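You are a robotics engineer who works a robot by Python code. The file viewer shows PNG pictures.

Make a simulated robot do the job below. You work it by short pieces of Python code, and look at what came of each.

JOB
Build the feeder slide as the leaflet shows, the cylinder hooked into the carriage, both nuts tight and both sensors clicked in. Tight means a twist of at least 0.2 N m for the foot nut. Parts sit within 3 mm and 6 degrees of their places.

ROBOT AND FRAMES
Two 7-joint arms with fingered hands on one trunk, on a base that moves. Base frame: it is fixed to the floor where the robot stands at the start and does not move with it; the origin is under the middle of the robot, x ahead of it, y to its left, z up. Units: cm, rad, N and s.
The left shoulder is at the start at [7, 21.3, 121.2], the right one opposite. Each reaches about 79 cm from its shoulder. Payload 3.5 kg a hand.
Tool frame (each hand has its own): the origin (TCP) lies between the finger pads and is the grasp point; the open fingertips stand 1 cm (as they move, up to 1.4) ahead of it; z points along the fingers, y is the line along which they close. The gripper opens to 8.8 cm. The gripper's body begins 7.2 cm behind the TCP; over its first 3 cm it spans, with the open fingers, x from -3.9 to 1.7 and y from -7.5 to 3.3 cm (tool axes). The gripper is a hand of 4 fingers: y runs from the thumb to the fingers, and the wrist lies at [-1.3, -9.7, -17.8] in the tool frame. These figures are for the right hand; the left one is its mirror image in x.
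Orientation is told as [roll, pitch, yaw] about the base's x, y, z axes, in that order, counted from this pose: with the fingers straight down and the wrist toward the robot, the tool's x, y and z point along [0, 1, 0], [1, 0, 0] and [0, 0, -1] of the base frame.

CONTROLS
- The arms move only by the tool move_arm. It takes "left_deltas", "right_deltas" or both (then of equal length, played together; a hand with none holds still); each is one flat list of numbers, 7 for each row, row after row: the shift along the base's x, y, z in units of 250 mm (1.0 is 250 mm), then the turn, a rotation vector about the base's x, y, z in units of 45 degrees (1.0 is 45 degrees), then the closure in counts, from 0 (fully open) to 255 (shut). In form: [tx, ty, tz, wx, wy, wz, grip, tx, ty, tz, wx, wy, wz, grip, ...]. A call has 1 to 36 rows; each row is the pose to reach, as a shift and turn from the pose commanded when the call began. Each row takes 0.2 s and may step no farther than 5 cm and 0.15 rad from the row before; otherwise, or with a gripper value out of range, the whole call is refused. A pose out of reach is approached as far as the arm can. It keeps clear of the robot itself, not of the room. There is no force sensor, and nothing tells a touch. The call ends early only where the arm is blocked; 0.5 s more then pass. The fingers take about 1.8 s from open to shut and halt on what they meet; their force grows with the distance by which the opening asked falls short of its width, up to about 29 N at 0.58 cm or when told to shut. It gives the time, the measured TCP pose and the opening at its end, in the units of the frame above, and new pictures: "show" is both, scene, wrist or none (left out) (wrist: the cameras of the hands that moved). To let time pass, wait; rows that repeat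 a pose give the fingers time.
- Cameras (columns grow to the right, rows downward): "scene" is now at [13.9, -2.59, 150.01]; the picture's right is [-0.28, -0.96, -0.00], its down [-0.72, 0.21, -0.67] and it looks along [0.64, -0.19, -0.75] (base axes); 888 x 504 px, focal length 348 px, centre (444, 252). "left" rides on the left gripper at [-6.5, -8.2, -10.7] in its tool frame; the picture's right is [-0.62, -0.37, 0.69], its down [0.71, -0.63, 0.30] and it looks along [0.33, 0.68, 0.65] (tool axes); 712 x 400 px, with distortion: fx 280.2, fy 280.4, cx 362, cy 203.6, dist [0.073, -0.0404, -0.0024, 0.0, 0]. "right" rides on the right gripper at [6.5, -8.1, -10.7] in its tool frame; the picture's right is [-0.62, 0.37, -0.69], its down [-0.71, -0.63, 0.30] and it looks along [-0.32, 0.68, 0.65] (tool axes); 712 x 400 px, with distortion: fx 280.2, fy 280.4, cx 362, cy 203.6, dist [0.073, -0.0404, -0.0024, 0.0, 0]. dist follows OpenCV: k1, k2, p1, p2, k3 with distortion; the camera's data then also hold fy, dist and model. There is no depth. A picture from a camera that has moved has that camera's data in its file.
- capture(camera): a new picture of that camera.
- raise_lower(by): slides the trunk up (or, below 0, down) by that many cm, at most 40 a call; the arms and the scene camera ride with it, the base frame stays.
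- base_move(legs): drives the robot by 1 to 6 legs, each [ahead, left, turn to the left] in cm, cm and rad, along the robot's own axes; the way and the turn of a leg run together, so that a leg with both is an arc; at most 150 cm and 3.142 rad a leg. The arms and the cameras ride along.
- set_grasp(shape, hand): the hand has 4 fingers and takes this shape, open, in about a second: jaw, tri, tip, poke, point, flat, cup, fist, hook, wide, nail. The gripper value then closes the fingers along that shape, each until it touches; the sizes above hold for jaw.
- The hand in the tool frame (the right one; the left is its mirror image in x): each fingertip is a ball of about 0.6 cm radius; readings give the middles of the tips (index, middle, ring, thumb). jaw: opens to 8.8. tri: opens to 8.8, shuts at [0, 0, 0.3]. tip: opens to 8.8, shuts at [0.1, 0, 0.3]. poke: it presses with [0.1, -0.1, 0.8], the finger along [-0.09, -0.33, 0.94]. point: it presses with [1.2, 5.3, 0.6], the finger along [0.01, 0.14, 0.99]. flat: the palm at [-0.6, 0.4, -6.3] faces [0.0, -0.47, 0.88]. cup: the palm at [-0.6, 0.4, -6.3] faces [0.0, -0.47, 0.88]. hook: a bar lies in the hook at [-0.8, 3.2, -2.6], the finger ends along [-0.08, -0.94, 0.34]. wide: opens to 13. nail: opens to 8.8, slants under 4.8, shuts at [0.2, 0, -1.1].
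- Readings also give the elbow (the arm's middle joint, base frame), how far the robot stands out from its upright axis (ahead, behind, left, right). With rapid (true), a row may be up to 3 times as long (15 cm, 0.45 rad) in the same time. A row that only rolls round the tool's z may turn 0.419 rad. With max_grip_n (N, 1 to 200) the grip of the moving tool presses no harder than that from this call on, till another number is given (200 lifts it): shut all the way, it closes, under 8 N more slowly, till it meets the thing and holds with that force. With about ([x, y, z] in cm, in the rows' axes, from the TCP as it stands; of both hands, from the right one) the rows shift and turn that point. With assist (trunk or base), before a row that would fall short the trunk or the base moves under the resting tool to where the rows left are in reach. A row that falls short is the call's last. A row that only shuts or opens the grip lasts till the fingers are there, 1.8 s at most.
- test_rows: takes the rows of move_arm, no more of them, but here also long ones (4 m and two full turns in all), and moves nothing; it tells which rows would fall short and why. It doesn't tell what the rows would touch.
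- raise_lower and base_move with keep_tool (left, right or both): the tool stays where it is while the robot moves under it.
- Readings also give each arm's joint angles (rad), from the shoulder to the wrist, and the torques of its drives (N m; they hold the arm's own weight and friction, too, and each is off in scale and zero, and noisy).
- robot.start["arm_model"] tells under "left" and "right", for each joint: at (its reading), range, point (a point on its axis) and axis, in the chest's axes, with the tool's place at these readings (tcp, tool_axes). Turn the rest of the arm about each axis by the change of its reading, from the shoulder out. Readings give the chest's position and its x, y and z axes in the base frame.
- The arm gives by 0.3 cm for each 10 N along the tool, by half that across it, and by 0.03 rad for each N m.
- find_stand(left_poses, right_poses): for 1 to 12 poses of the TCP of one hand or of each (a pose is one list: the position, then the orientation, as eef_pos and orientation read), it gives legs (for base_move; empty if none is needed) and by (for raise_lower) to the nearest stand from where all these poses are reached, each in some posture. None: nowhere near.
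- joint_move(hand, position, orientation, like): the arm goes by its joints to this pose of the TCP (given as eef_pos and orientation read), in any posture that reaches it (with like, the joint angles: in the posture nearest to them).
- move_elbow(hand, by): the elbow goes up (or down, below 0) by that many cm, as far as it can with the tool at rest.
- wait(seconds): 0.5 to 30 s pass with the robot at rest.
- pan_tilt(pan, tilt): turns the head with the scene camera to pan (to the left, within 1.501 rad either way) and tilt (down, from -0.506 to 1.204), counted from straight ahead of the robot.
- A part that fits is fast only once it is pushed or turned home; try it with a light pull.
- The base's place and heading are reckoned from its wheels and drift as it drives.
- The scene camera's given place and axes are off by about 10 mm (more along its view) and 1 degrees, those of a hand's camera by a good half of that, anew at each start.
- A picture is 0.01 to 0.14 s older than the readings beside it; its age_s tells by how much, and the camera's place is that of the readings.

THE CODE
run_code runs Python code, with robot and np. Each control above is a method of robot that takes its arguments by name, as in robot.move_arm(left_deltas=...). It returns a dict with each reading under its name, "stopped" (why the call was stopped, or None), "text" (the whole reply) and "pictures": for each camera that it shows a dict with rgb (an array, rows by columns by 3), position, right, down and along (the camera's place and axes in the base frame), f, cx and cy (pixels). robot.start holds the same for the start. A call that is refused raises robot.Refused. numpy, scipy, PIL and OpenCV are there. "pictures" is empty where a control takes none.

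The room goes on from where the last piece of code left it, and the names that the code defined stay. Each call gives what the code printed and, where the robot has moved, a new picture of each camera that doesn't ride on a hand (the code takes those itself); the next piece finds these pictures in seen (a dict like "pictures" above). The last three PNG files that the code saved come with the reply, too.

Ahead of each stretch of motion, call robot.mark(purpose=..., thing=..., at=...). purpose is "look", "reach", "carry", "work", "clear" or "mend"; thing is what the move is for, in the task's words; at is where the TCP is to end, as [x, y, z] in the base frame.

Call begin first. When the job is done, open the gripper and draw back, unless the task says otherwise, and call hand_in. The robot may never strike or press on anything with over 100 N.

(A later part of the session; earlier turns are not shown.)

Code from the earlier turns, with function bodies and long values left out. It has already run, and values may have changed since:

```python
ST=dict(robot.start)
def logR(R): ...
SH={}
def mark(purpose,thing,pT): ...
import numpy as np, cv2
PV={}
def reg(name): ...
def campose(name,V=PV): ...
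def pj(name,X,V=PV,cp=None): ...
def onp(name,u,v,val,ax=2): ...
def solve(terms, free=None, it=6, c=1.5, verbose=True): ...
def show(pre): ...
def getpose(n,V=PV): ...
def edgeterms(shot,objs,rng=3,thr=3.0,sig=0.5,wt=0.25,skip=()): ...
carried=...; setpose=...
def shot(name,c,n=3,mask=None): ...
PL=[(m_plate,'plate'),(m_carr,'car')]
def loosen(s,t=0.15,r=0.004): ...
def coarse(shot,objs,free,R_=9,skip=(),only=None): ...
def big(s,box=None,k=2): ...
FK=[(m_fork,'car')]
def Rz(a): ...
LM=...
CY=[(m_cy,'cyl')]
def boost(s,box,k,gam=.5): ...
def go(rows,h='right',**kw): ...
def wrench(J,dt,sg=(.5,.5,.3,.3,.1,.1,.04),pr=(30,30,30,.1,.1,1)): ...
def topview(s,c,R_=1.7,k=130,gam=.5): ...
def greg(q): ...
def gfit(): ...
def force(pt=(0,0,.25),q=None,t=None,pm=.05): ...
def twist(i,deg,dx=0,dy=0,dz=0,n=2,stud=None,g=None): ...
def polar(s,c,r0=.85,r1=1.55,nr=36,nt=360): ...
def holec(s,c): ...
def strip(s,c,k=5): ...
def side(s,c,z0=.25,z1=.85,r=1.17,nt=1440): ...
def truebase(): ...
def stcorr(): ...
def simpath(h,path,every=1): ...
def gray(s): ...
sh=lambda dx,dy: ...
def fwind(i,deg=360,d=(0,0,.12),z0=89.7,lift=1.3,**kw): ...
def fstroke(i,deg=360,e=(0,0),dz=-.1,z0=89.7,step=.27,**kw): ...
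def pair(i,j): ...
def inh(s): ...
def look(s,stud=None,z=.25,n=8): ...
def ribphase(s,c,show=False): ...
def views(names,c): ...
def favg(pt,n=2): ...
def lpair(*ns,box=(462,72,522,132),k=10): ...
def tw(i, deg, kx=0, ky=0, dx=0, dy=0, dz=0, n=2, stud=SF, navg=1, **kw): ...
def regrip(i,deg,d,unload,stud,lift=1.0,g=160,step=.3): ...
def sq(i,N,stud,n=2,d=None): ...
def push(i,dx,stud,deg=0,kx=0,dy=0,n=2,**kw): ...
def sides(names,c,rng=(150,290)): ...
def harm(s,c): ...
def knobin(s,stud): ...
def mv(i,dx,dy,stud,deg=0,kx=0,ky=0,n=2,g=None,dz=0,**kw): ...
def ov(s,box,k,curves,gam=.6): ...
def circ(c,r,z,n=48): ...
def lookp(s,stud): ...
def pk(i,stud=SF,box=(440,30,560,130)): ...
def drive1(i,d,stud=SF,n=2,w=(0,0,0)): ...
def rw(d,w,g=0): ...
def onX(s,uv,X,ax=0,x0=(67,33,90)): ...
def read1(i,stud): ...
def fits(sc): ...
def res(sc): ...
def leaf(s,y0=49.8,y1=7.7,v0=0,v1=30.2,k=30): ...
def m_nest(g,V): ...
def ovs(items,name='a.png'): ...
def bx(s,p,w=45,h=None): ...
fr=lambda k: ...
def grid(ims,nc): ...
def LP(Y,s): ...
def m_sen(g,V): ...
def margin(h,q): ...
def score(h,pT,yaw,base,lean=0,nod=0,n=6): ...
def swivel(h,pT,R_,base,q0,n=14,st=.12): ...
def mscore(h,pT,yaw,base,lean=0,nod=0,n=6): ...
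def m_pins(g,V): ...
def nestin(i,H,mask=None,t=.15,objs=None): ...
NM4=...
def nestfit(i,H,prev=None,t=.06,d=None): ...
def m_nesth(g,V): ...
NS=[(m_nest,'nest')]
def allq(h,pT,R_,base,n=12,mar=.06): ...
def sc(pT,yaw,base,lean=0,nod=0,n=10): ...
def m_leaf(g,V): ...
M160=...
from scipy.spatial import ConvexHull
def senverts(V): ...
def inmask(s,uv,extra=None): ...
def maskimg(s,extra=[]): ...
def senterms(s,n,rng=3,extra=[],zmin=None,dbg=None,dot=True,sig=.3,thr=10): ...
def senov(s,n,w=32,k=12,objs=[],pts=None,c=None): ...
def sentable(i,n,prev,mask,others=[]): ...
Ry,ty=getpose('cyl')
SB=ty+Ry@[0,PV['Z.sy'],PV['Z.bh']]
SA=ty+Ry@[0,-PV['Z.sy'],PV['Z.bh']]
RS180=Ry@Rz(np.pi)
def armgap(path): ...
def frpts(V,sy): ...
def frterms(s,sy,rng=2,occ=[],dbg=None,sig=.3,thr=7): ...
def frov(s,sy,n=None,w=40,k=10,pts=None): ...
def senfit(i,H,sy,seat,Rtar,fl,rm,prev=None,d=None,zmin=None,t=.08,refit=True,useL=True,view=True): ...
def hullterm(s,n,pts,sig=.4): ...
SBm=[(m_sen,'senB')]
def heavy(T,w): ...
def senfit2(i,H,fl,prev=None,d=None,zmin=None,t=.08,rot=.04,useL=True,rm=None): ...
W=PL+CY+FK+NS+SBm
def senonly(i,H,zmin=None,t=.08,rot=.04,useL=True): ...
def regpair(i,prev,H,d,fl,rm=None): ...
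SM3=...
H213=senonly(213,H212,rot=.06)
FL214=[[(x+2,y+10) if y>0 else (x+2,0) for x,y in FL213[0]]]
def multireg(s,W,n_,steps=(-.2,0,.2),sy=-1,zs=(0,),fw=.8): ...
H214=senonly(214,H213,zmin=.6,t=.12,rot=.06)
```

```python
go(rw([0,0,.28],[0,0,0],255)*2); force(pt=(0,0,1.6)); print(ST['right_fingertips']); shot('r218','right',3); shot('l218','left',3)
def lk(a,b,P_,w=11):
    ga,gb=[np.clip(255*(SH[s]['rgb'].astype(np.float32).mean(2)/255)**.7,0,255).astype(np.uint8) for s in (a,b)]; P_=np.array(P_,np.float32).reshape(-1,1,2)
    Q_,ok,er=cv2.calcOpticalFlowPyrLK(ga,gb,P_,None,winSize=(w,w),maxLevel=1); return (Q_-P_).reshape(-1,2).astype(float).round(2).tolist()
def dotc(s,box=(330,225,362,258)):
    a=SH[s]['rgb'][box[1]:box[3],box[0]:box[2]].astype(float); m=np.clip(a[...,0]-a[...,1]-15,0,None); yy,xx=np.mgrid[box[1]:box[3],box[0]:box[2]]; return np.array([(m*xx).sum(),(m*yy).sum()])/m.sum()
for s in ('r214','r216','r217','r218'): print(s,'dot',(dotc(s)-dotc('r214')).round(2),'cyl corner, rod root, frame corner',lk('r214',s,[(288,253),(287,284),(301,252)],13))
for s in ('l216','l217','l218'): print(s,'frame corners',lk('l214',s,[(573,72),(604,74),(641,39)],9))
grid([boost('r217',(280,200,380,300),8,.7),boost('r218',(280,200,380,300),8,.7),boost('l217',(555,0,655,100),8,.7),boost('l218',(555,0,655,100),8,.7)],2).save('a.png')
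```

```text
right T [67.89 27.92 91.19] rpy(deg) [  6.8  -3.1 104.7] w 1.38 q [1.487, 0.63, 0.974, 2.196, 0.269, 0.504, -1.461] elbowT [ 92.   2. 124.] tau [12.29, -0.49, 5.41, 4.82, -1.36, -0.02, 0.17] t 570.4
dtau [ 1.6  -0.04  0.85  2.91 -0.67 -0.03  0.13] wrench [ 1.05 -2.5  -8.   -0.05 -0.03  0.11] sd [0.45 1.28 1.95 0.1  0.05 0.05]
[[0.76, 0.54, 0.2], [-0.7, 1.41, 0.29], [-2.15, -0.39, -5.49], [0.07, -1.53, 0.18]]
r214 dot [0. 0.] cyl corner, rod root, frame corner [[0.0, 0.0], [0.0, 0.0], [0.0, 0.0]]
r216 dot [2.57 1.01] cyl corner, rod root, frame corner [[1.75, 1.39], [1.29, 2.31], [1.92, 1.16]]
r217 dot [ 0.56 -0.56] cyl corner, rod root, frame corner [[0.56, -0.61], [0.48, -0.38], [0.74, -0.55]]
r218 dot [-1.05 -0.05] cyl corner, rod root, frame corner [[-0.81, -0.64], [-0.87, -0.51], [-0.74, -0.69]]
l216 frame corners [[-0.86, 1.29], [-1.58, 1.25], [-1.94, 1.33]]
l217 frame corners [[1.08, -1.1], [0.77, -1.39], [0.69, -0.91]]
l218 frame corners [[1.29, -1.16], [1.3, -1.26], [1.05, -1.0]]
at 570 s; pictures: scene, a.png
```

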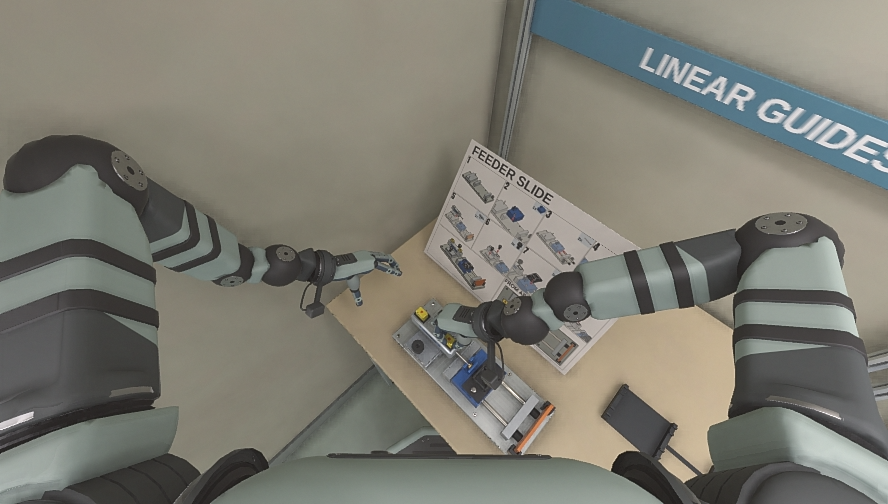

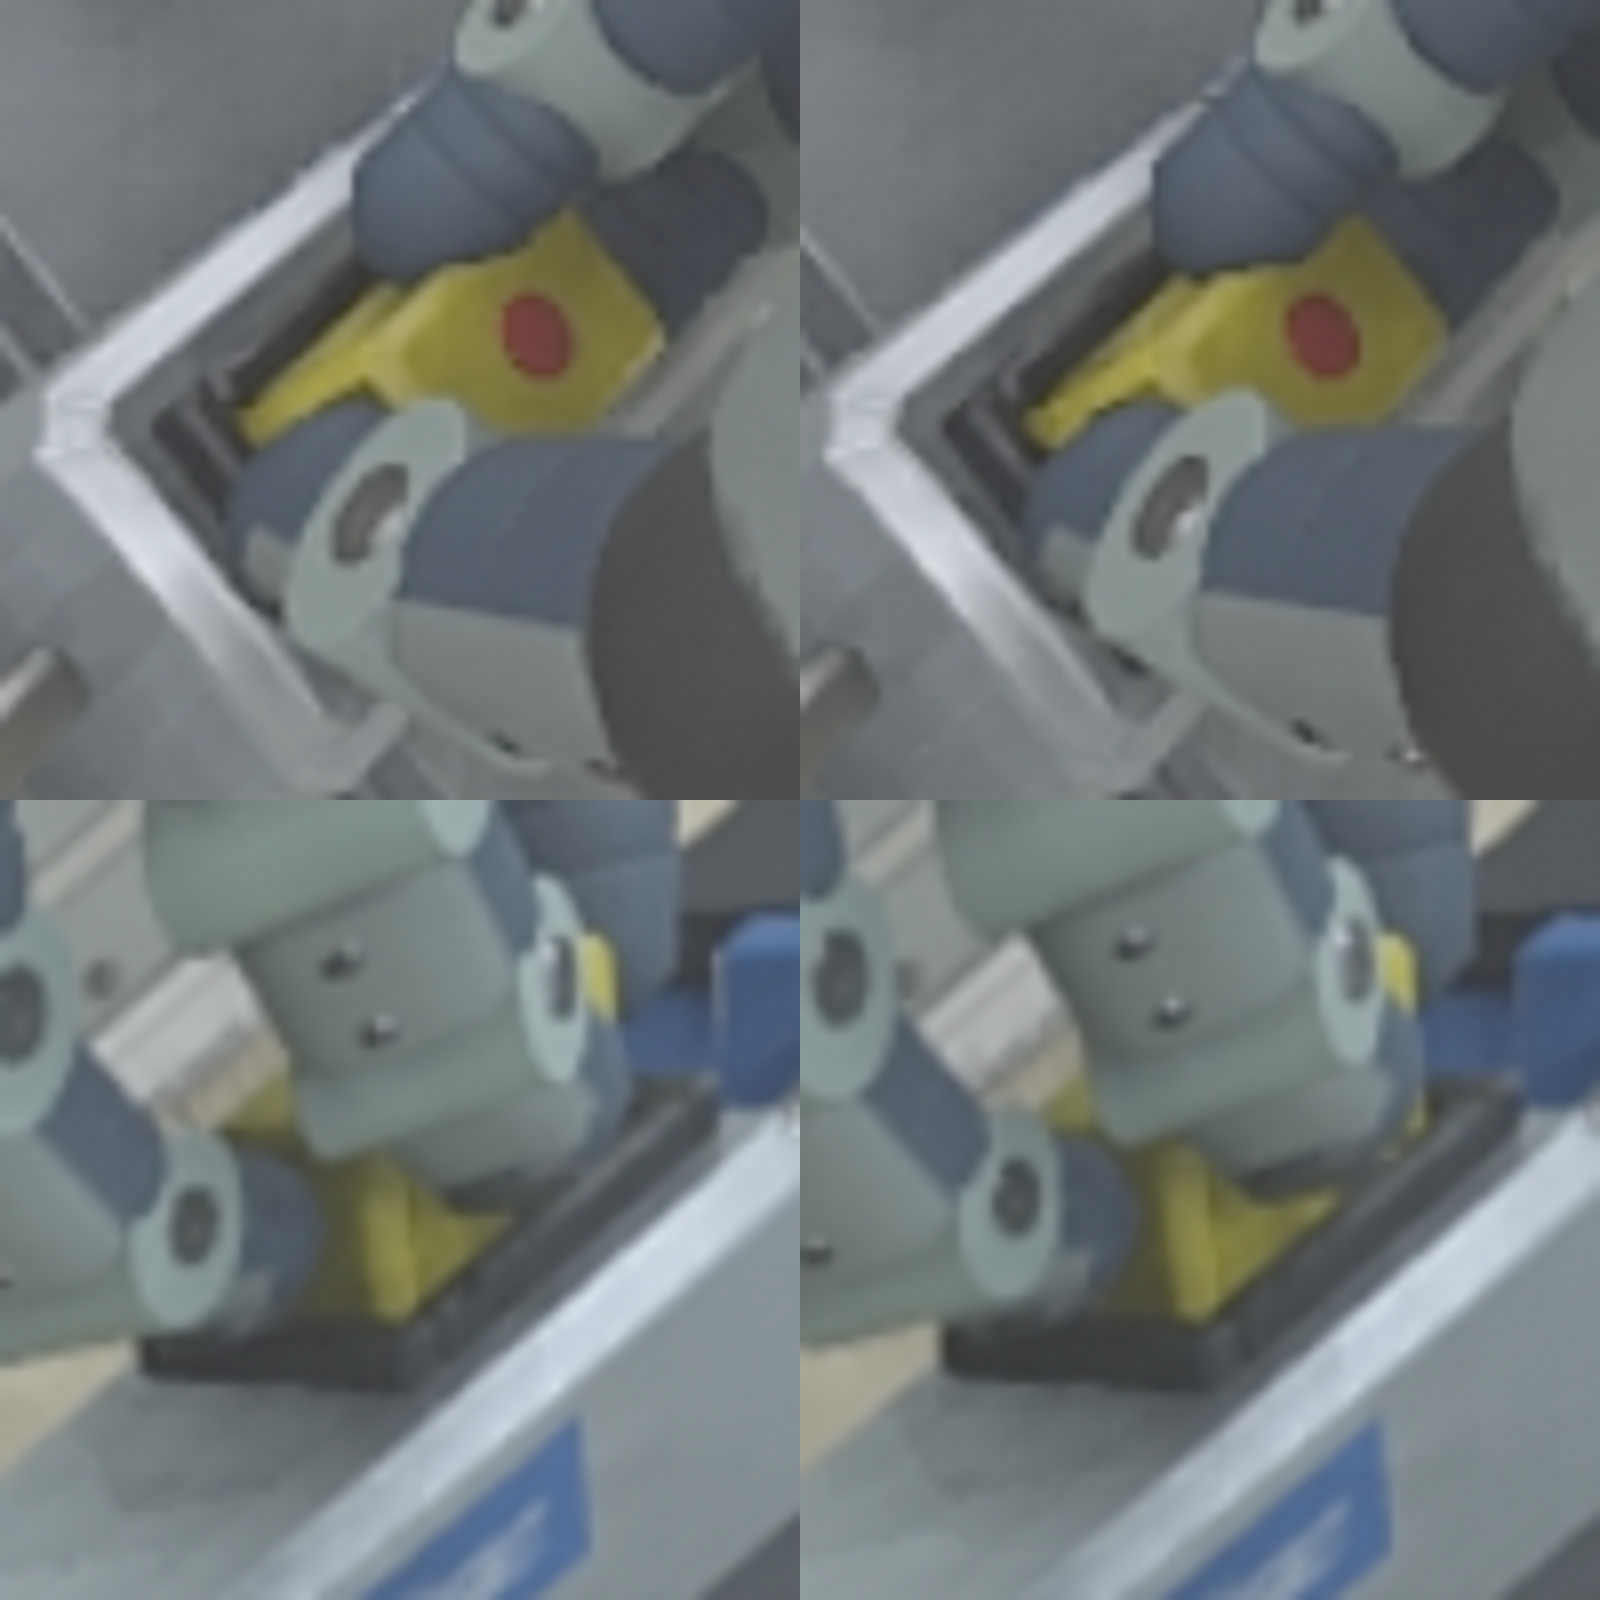

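```python
for i in (217,218):
    s=f'r{i}'; SH[s]['mask']=SM3; SH[f'l{i}']['mask']=LM+FL214; loosen(s,.3,.005)
    for k in range(3): PV[f'{s}.t{k}']=[-.05,.12,.12][k]; PV[f'{s}.r{k}']=0
    carried(f'se{i}',H214,s); multireg(s,PL+CY+FK,f'se{i}',(-.1,.1))
    carried(f'se{i}',H214,s,(.12,.12,.12,.05,.05,.08))
    for rg in (2,1.5,1.5): solve(senterms(s,f'se{i}',rg,zmin=.6),free=lambda k:k.startswith(f'se{i}.'),it=2,verbose=False)
    Rn,tn=getpose(f'se{i}'); print(i,(Ry.T@(tn-SA)).round(3),np.degrees(logR(Rn@Ry.T)).round(1)); show(f'se{i}')
ims=[]
for i in (217,218): D=[]; senterms(f'r{i}',f'se{i}',1.5,dbg=D,zmin=.6); frterms(f'r{i}',-1,1.5,[f'se{i}'],dbg=D); ims.append(frov(f'r{i}',-1,f'se{i}',45,10,D))
grid(ims,2).save('a.png')
```

```text
[(117.0, [-0.09, 0.05, 0.12]), (112.0, [-0.06, 0.06, 0.06]), (94.0, [-0.08, 0.2, 0.21]), (90.0, [-0.06, 0.28, 0.06])]
217 [-0.018  0.001  0.032] [ 0.  -1.3 -0.7]
se217.x=67.90(0.05) se217.y=27.62(0.08) se217.z=89.55(0.08) se217.rx=0.0014(0.0144) se217.ry=-0.0225(0.0264) se217.a=-0.0110(0.0207)
[(142.0, [-0.07, 0.11, 0.12]), (131.0, [-0.08, 0.1, 0.14]), (125.0, [-0.07, 0.18, 0.05]), (110.0, [-0.08, 0.19, 0.07])]
218 [ 0.016 -0.071  0.071] [-0.2 -1.6  1.3]
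se218.x=67.93(0.05) se218.y=27.55(0.08) se218.z=89.58(0.08) se218.rx=-0.0027(0.0144) se218.ry=-0.0264(0.0260) se218.a=0.0240(0.0221)
at 570 s; pictures: a.png
```

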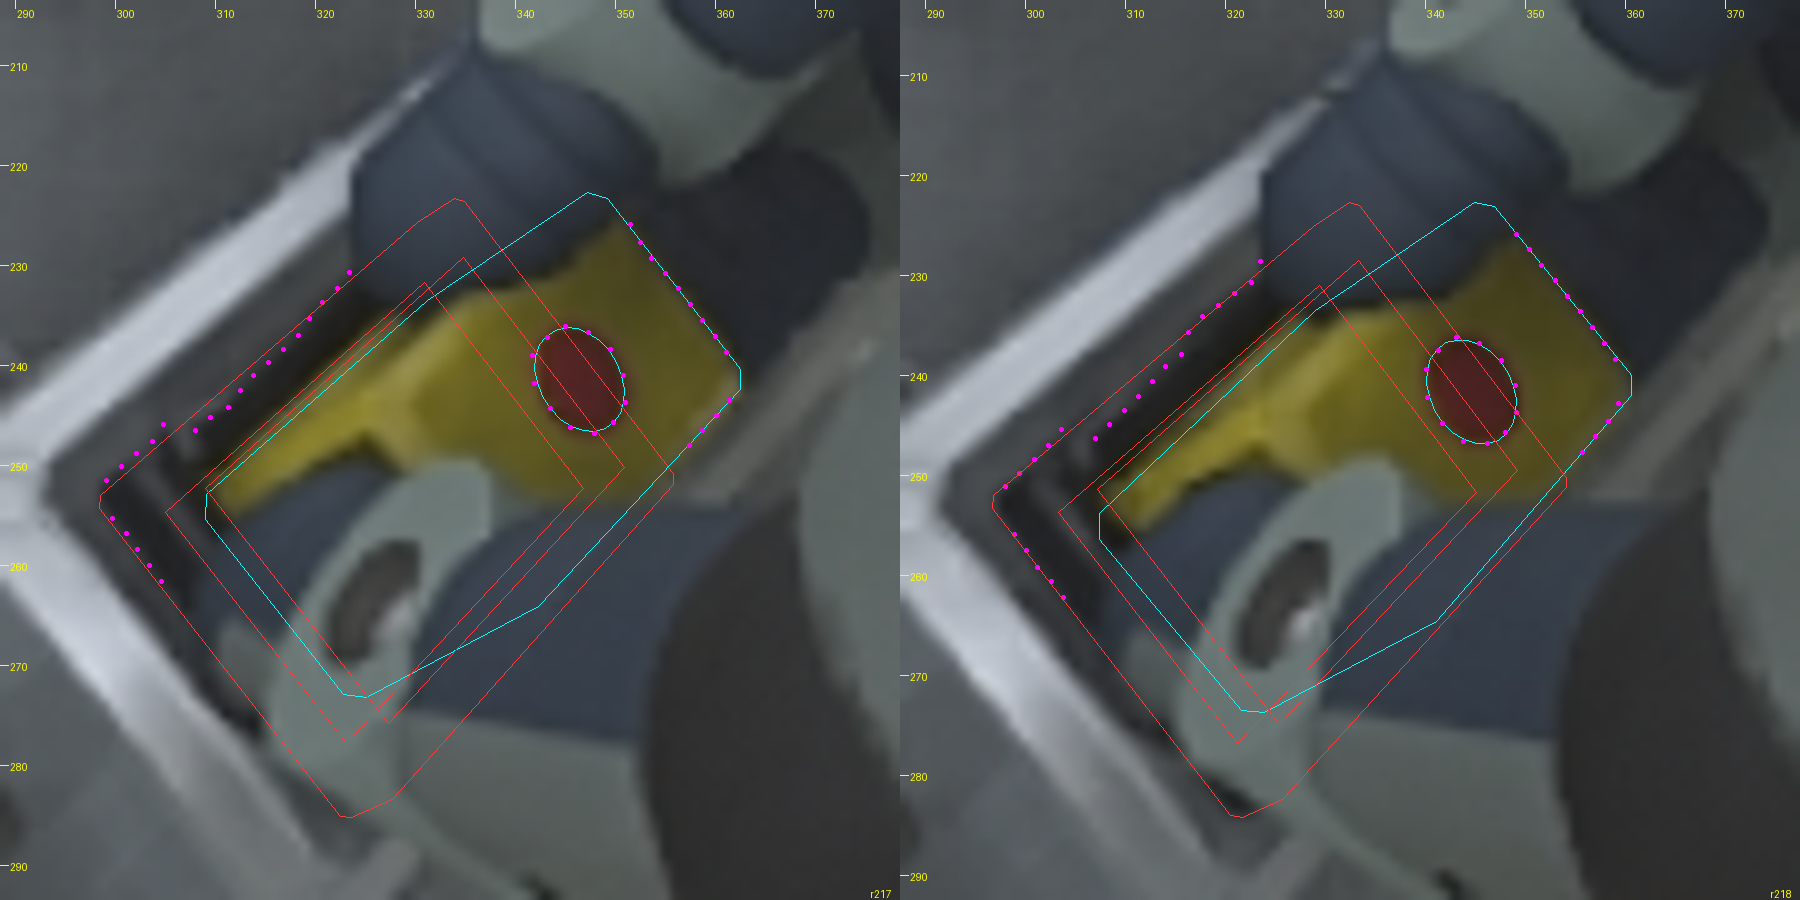

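```python
mark('clear','sensor',SA+[0,0,7])
go(rw([0,0,-.35],[0,0,0],205)+rw([0,0,-.35],[0,0,0],170)+rw([0,0,-.3],[0,0,0],145)+rw([0,0,.2],[0,0,0],135)+rw([0,0,2.2],[0,0,0],125)+rw([.6,-.4,5.0],[0,0,0],100))
shot('r219','right',3,mask=NM4); shot('l219','left',3,mask=LM); shot('s219','scene',3)
grid([big('r219',(60,100,420,400),2.6),big('l219',(420,0,712,280),2.8)],2).save('a.png')
```

```text
right T [68.49 27.43 96.42] rpy(deg) [  6.9  -3.2 104.7] w 5.13 q [1.628, 0.686, 1.035, 2.309, 0.412, 0.463, -1.306] elbowT [ 93.   1. 128.] tau [9.91, -0.8, 3.81, 1.7, -0.71, 0.07, 0.03] t 573.2
at 573 s; pictures: scene, a.png
```

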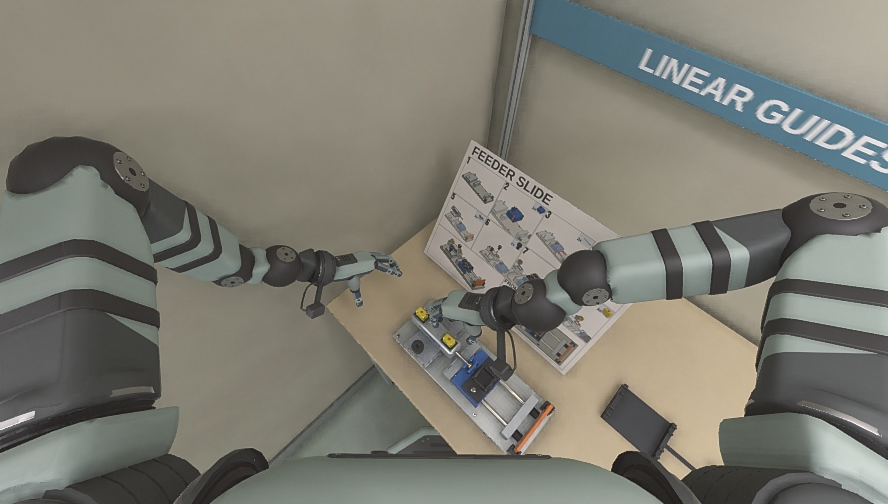

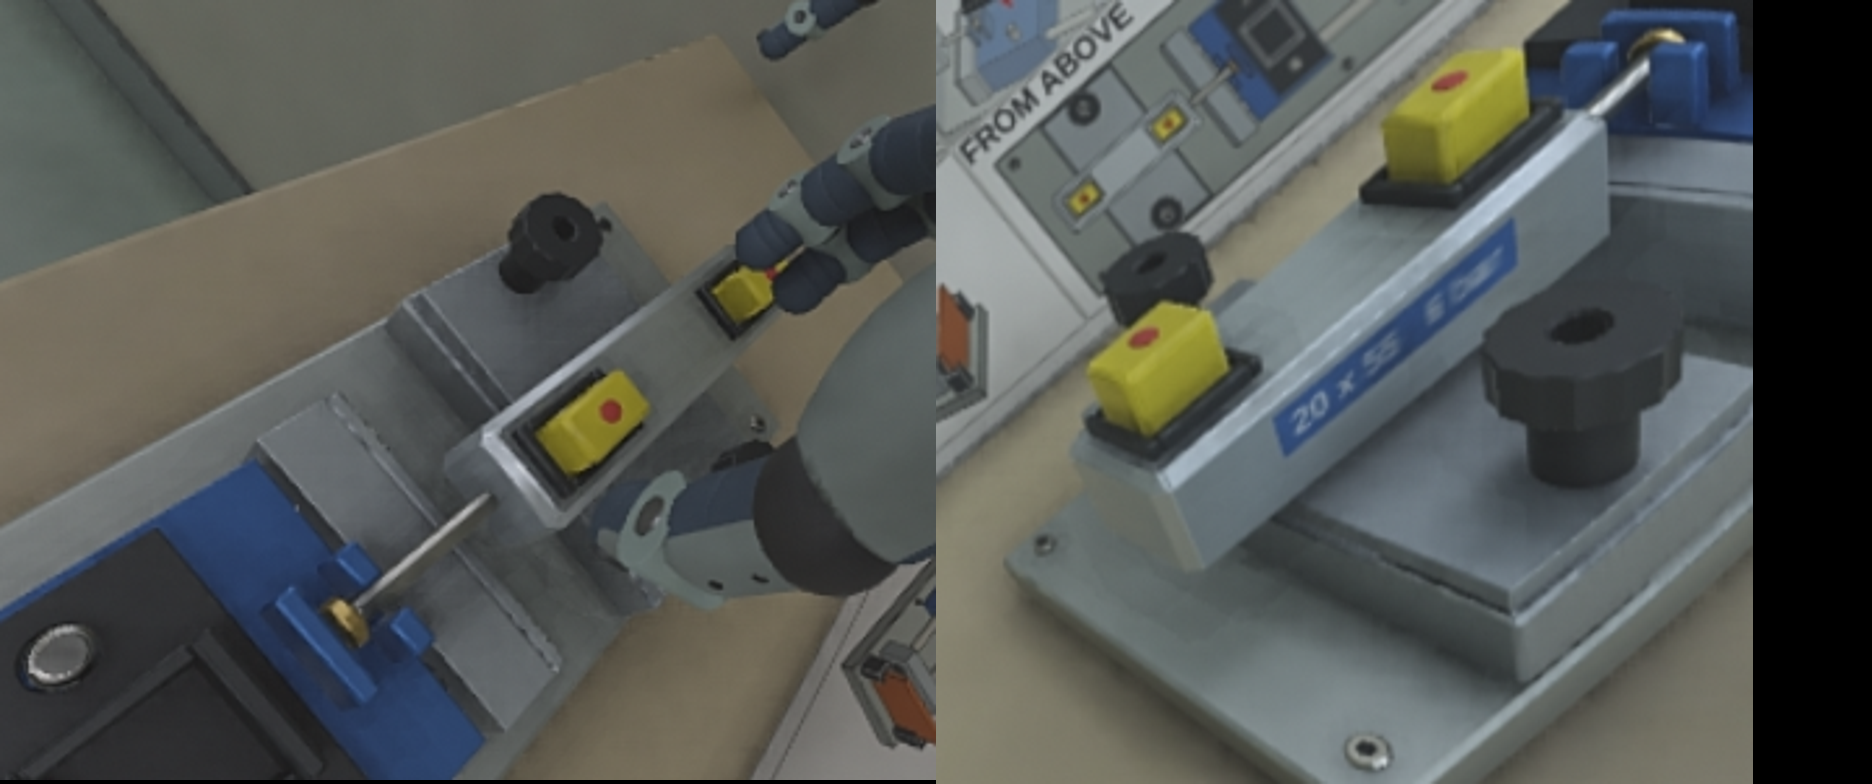

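```python
setpose('senA',Ry,SA,(.15,.15,.15,.05,.05,.08)); setpose('senB',RS180,SB,(.15,.15,.15,.05,.05,.08)); SAm=[(m_sen,'senA')]
W=PL+CY+FK+NS+SBm+SAm
SH['r219']['mask']=[[(284,305),(286,290),(300,282),(320,279),(345,275),(362,264),(366,240),(712,100),(712,400),(330,336),(300,322)],[(341,195),(358,170),(400,140),(712,100),(440,200),(367,224),(356,217),(358,205),(346,205)]]
for s in ('r219','l219'):
    loosen(s,.3,.005); fr_=lambda k:k.startswith(s+'.'); coarse(s,W,fr_,R_=6)
    for rg in (3,2,1.5,1.5): solve(edgeterms(s,PL+CY+FK+NS,rg)+frterms(s,1,rg,['senB'])+frterms(s,-1,rg,['senA']),free=fr_,it=2,verbose=False)
for n,seat,Rn0 in (('senA',SA,Ry),('senB',SB,RS180)):
    for rg in (2.5,1.5,1.5): solve(senterms('r219',n,rg,zmin=.6)+senterms('l219',n,rg,zmin=.6),free=lambda k:k.startswith(n+'.'),it=2,verbose=False)
    Rn,tn=getpose(n); print(n,(Ry.T@(tn-seat)).round(3),np.degrees(logR(Rn@Rn0.T)).round(1))
grid([frov('r219',-1,'senA',40,9),frov('l219',-1,'senA',40,9),frov('r219',1,'senB',40,9),frov('l219',1,'senB',40,9)],2).save('a.png')
Rp,tp=getpose('plate')
for n in ('car','cyl','or72','ra54','ra65','nest'): R_,t_=getpose(n); print(n,(Rp.T@(t_-tp)).round(2),np.degrees(logR(Rp.T@R_)).round(1))
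show('P.'); show('R.')
```

```text
senA [-0.039  0.024  0.018] [-0.1  0.6  1.4]
senB [0.049 0.014 0.119] [-0.  -1.5  0.1]
car [-0.05 -2.03  0.11] [ 0.1  0.3 -0.7]
cyl [-0.01  9.95  2.16] [ 0.   0.  -0.6]
or72 [  0.03 -14.79   0.13] [-0.6  0.6  0.5]
ra54 [  2.6  -12.71   1.7 ] [0. 0. 0.]
ra65 [ -2.6 -12.8   1.7] [0. 0. 0.]
nest [-0.01 -3.02  3.26] [-0.2 -0.6 -1.3]
P.hw=6.13(0.01) P.y0=-16.26(0.21) P.y1=17.07(0.21) P.th=1.40(0.70) P.pw=5.99(0.01) P.py0=6.75(0.21) P.py1=13.15(0.21) P.ph=2.13(0.02) P.lw=4.46(0.01) P.ly0=1.58(0.21) P.ly1=3.51(0.21) P.lh=3.24(0.02) P.ry0=-12.71(0.21) P.ry1=-11.17(0.21) P.hx=2.60(0.01) P.hz=1.70(0.02) P.hr=0.52(0.01) P.sx=4.74(0.01) P.sy=9.96(0.21) P.sh=2.00(0.50) P.sr=0.26(0.01) P.uy0=-15.74(0.21) P.uy1=-13.88(0.21) P.ux0=4.31(0.01) P.ux1=5.75(0.01) P.uh=2.68(0.03)
R.r=0.4925(0.0041) R.L=15.60(0.06) R.hr=0.78(0.01) R.hl=1.44(0.02)
at 573 s; pictures: a.png
```

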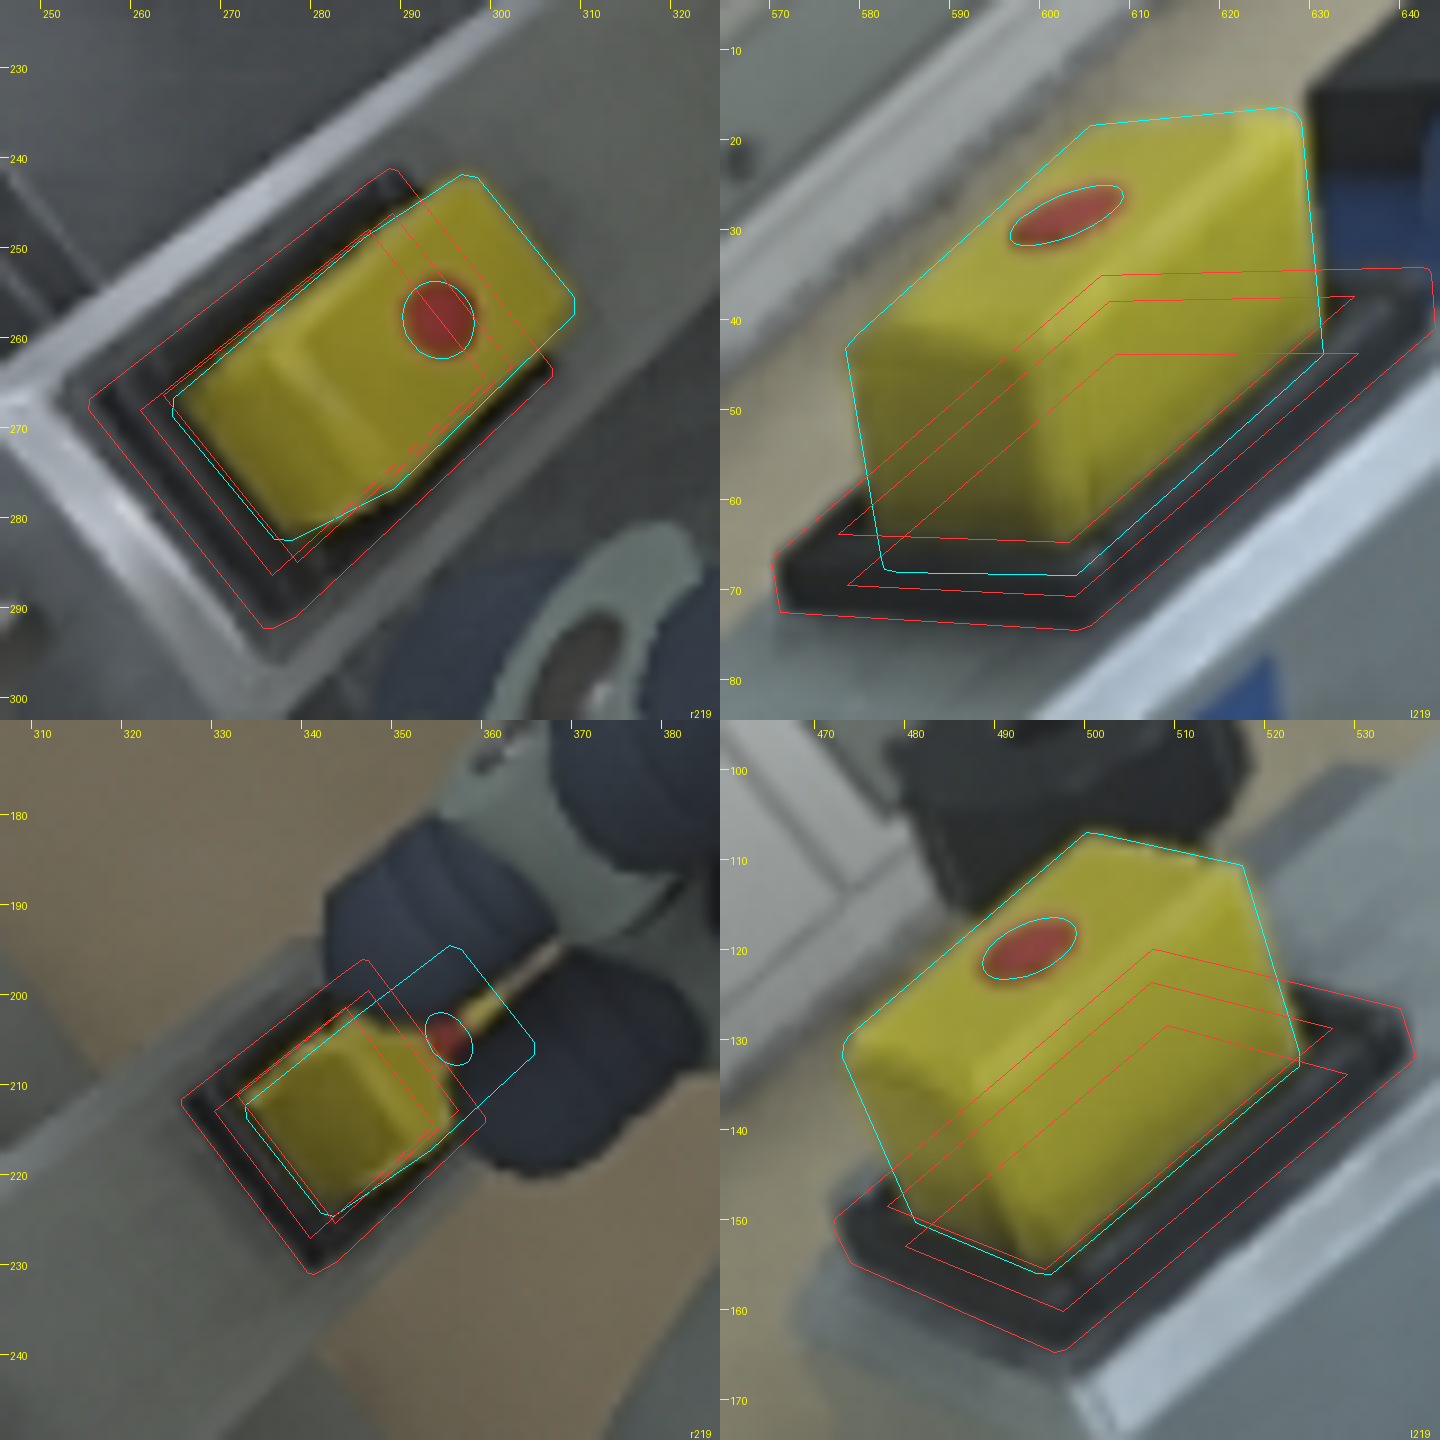

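```python
ims=[]
for s in ('l202','l210','l219'):
    SH[s]['mask']=LM+([[(440,40),(560,40),(540,100),(515,116),(500,116),(488,100),(470,102)]] if s=='l202' else []); loosen(s,.3,.003); fr_=lambda k:k.startswith(s+'.t')
    setpose('tmpB',RS180,SB,(.1,.02,.15,.02,.03,.05))
    for rg in (3,2,1.5,1.5): solve(heavy(frterms(s,1,rg,['tmpB']),2.)+edgeterms(s,CY,rg),free=fr_,it=2,verbose=False)
    for rg in (2.5,1.5,1.5): solve(senterms(s,'tmpB',rg,zmin=.6),free=lambda k:k.startswith('tmpB.'),it=2,verbose=False)
    Rn,tn=getpose('tmpB'); print(s,(Ry.T@(tn-SB)).round(3),'top',(Ry.T@(tn+Rn[:,2]*1.7-SB)-[0,0,1.7]).round(3),np.degrees(logR(Rn@RS180.T)).round(1))
    D=[]; frterms(s,1,1.5,['tmpB'],dbg=D); ims.append(frov(s,1,'tmpB',40,8,D))
grid(ims,3).save('a.png')
```

```text
l202 [-0.266 -0.028  0.385] top [-0.287 -0.049  0.385] [ 0.7 -0.7  0.9]
l210 [ 0.053 -0.001  0.096] top [0.026 0.001 0.096] [-0.1 -0.9  0.8]
l219 [0.05  0.003 0.103] top [0.015 0.005 0.103] [-0.1 -1.2 -0. ]
at 573 s; pictures: a.png
```

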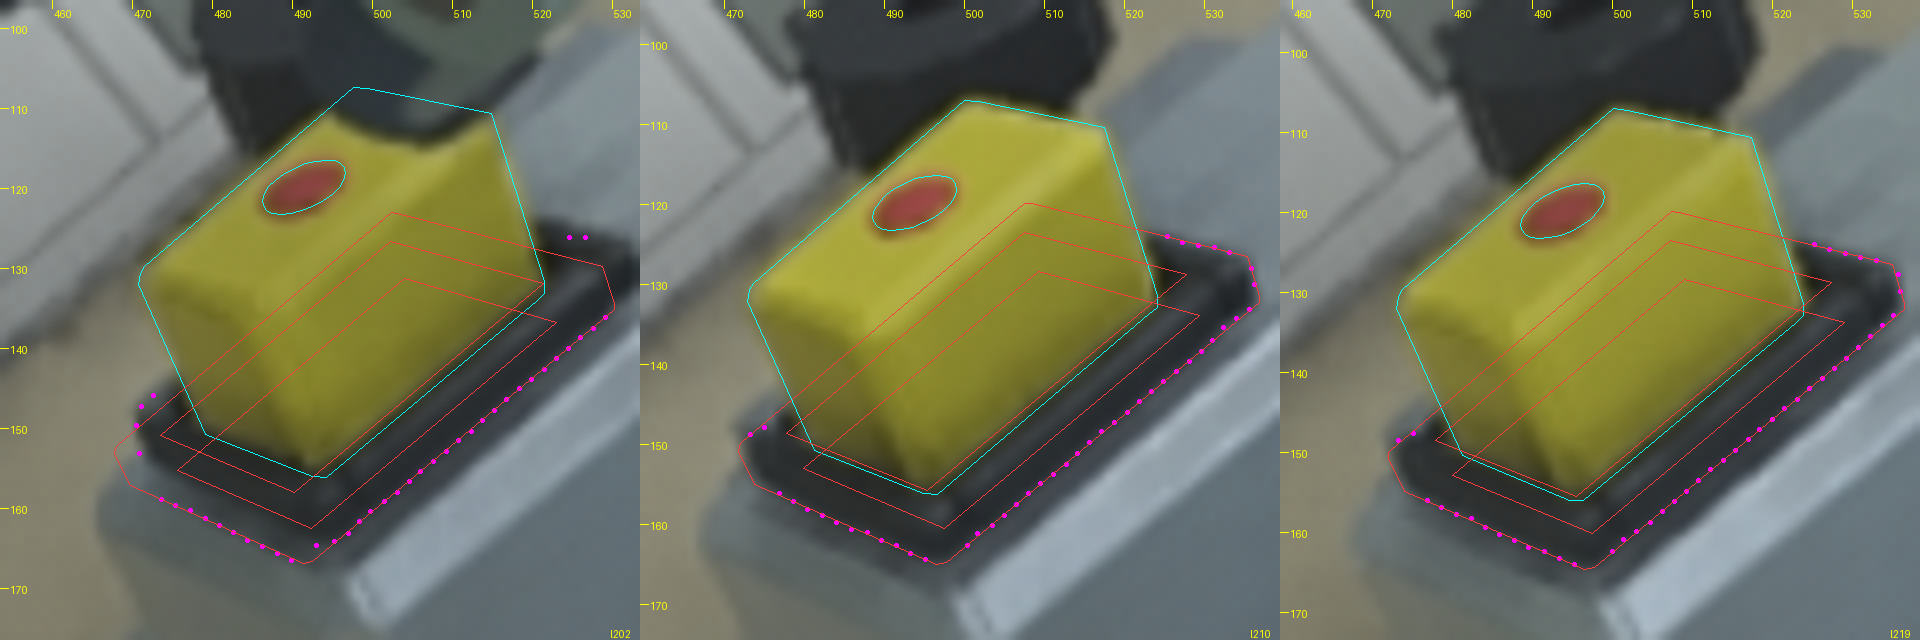

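```python
def dotl(s):
    box=(480,111,505,130); a=SH[s]['rgb'][box[1]:box[3],box[0]:box[2]].astype(float); m=np.clip(a[...,0]-a[...,1]-20,0,None); yy,xx=np.mgrid[box[1]:box[3],box[0]:box[2]]; return np.array([(m*xx).sum(),(m*yy).sum()])/m.sum()
F_=[(499,171),(467,159),(511,199),(540,148),(458,193)]
for s in ('l198','l199','l200','l201','l202','l210','l219'):
    f=np.array(lk('l200',s,F_,15)); print(s,'dot',(dotl(s)-dotl('l200')).round(2),'cyl',f[:4].mean(0).round(2),'rel',(dotl(s)-dotl('l200')-f[:4].mean(0)).round(2))
print('px per mm up',((pj('l219',SB+[0,0,1.83])-pj('l219',SB+[0,0,1.73]))[0]).round(2))
```

```text
l198 dot [-0.31  0.32] cyl [ 0.82 -0.97] rel [-1.12  1.29]
l199 dot [-1.78  1.36] cyl [-1.52  0.85] rel [-0.26  0.51]
l200 dot [0. 0.] cyl [0. 0.] rel [0. 0.]
l201 dot [0.11 0.12] cyl [0.28 0.15] rel [-0.17 -0.03]
l202 dot [-1.66 -0.58] cyl [-0.48 -0.01] rel [-1.18 -0.57]
l210 dot [ 0.56 -0.52] cyl [1.53 0.68] rel [-0.96 -1.2 ]
l219 dot [ 0.64 -0.52] cyl [1.36 0.64] rel [-0.73 -1.15]
px per mm up [-0.53 -1.35]
at 573 s; pictures: none, as the robot has not moved
```

```python
ref='l200'
def onpl(s,u,v,ax,val): 
    o=campose(s)[0]; d=onp(s,u,v,80,2)-o; return o+d*(val-o[ax])/d[ax]
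g=cv2.cvtColor(np.clip(SH[ref]['rgb'],0,255).astype(np.uint8),cv2.COLOR_RGB2GRAY); m=np.zeros_like(g)
cv2.fillPoly(m,[np.array([(541,147),(622,79),(625,102),(545,161)],np.int32)],255)
pts=cv2.goodFeaturesToTrack(g,25,.02,4,mask=m).reshape(-1,2); X=[onpl(ref,u,v,0,67.91-1.58) for u,v in pts]
ex=[((457,193),83.6),((573,268),83.6),((645,115),89.42),((623,214),86.24),((499,173),89.3)]
X+= [onp(ref,u,v,z,2) for (u,v),z in ex]; X=np.array(X); print(len(X))
def grayn(s):
    a=SH[s]['rgb'].astype(np.float32).mean(2); a=np.log(a+10); a=a-cv2.GaussianBlur(a,(0,0),5); return np.clip(128+300*a,0,255).astype(np.uint8)
for s in ('l198','l199','l201','l202','l210','l219'):
    a=pj(ref,X).astype(np.float32); b0=(a+(dotl(s)-dotl(ref))).astype(np.float32)
    b,ok,er=cv2.calcOpticalFlowPyrLK(grayn(ref),grayn(s),a.reshape(-1,1,2),b0.reshape(-1,1,2).copy(),winSize=(13,13),maxLevel=1,flags=cv2.OPTFLOW_USE_INITIAL_FLOW,criteria=(3,50,.003)); b=b.reshape(-1,2)
    loosen(s,.5,.01); T_=[(lambda V,i=i:(pj(s,X[i],V)[0]-b[i])/.15) for i in range(len(X))]
    solve(T_,free=lambda k:k.startswith(s+'.'),it=6,verbose=False); res_=np.linalg.norm(pj(s,X)-b,axis=1)
    D0=onp(ref,*dotl(ref),SB[2]+1.78,2); print(s,'res med',np.median(res_).round(2),res_[-5:].round(2),'dot - predicted',(dotl(s)-pj(s,D0)[0]).round(2))
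grid([boost(s,(455,95,545,185),7,.8) for s in ('l201','l202','l219')],3).save('a.png')
```

```text
28
l198 res med 0.04 [0.09 0.05 0.12 0.1  0.02] dot - predicted [-0.18  0.08]
l199 res med 0.05 [0.02 0.1  0.02 0.32 0.04] dot - predicted [-0.19  0.19]
l201 res med 0.04 [0.1  0.06 0.13 0.1  0.03] dot - predicted [-0.1   0.04]
l202 res med 0.04 [0.19 0.09 0.08 0.2  0.07] dot - predicted [-1.08 -1.19]
l210 res med 0.06 [0.04 0.13 0.07 0.17 0.19] dot - predicted [-1.2  -1.22]
l219 res med 0.06 [0.01 0.2  0.32 0.3  0.14] dot - predicted [-0.99 -1.16]
at 573 s; pictures: a.png
```

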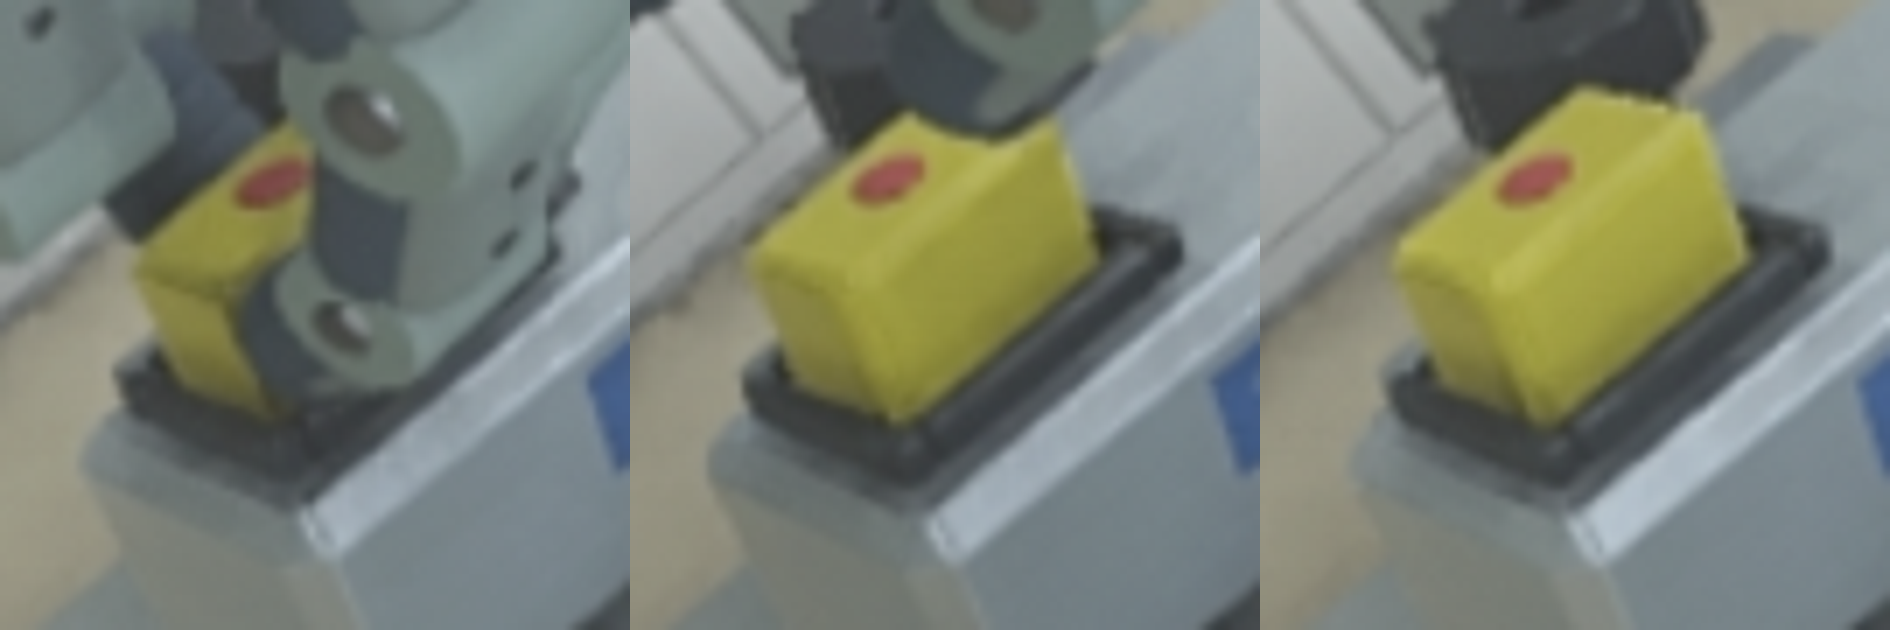

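```python
D0=SB+[0,0,1.77]
for s in ('l202','r202','r219'): reg(s); print(s,[(pj(s,D0+e*.1)-pj(s,D0))[0].round(2).tolist() for e in np.eye(3)])
s='r202'; SH[s]['mask']=M160; loosen(s,.3,.005)
for k in range(3): PV[f'{s}.t{k}']=PV[f'r201.t{k}']; PV[f'{s}.r{k}']=PV[f'r201.r{k}']
setpose('tmpB',RS180,SB,(.15,.15,.15,.02,.03,.05))
multireg(s,PL+CY+FK+NS,'tmpB',(-.12,0,.12),sy=-1); show(s)
ims=[]
for s in ('r201','r202'): D=[]; frterms(s,1,1.5,['tmpB'],dbg=D); ims.append(frov(s,1,'tmpB',45,10,D))
grid(ims,2).save('a.png'); ovs([(s,PL+CY+FK+NS,(60,20,400,340),2) for s in ('r201','r202')],'b.png')
```

```text
l202 [[-1.26, -0.33], [-1.39, 1.19], [-0.54, -1.36]]
r202 [[-0.84, 1.32], [1.19, 1.19], [1.08, -0.42]]
r219 [[0.71, 0.95], [0.61, -0.52], [0.74, -0.49]]
[(485.0, [-0.06, 0.34, 0.04]), (476.0, [-0.06, 0.33, 0.04]), (469.0, [-0.05, 0.33, 0.08]), (449.0, [-0.05, 0.35, 0.08]), (316.0, [0.02, 0.16, 0.19])]
r202.t0=-0.06(0.01) r202.r0=0.0015(0.0014) r202.t1=0.34(0.01) r202.r1=0.0028(0.0016) r202.t2=0.04(0.02) r202.r2=0.0025(0.0010)
at 573 s; pictures: a.png, b.png
```

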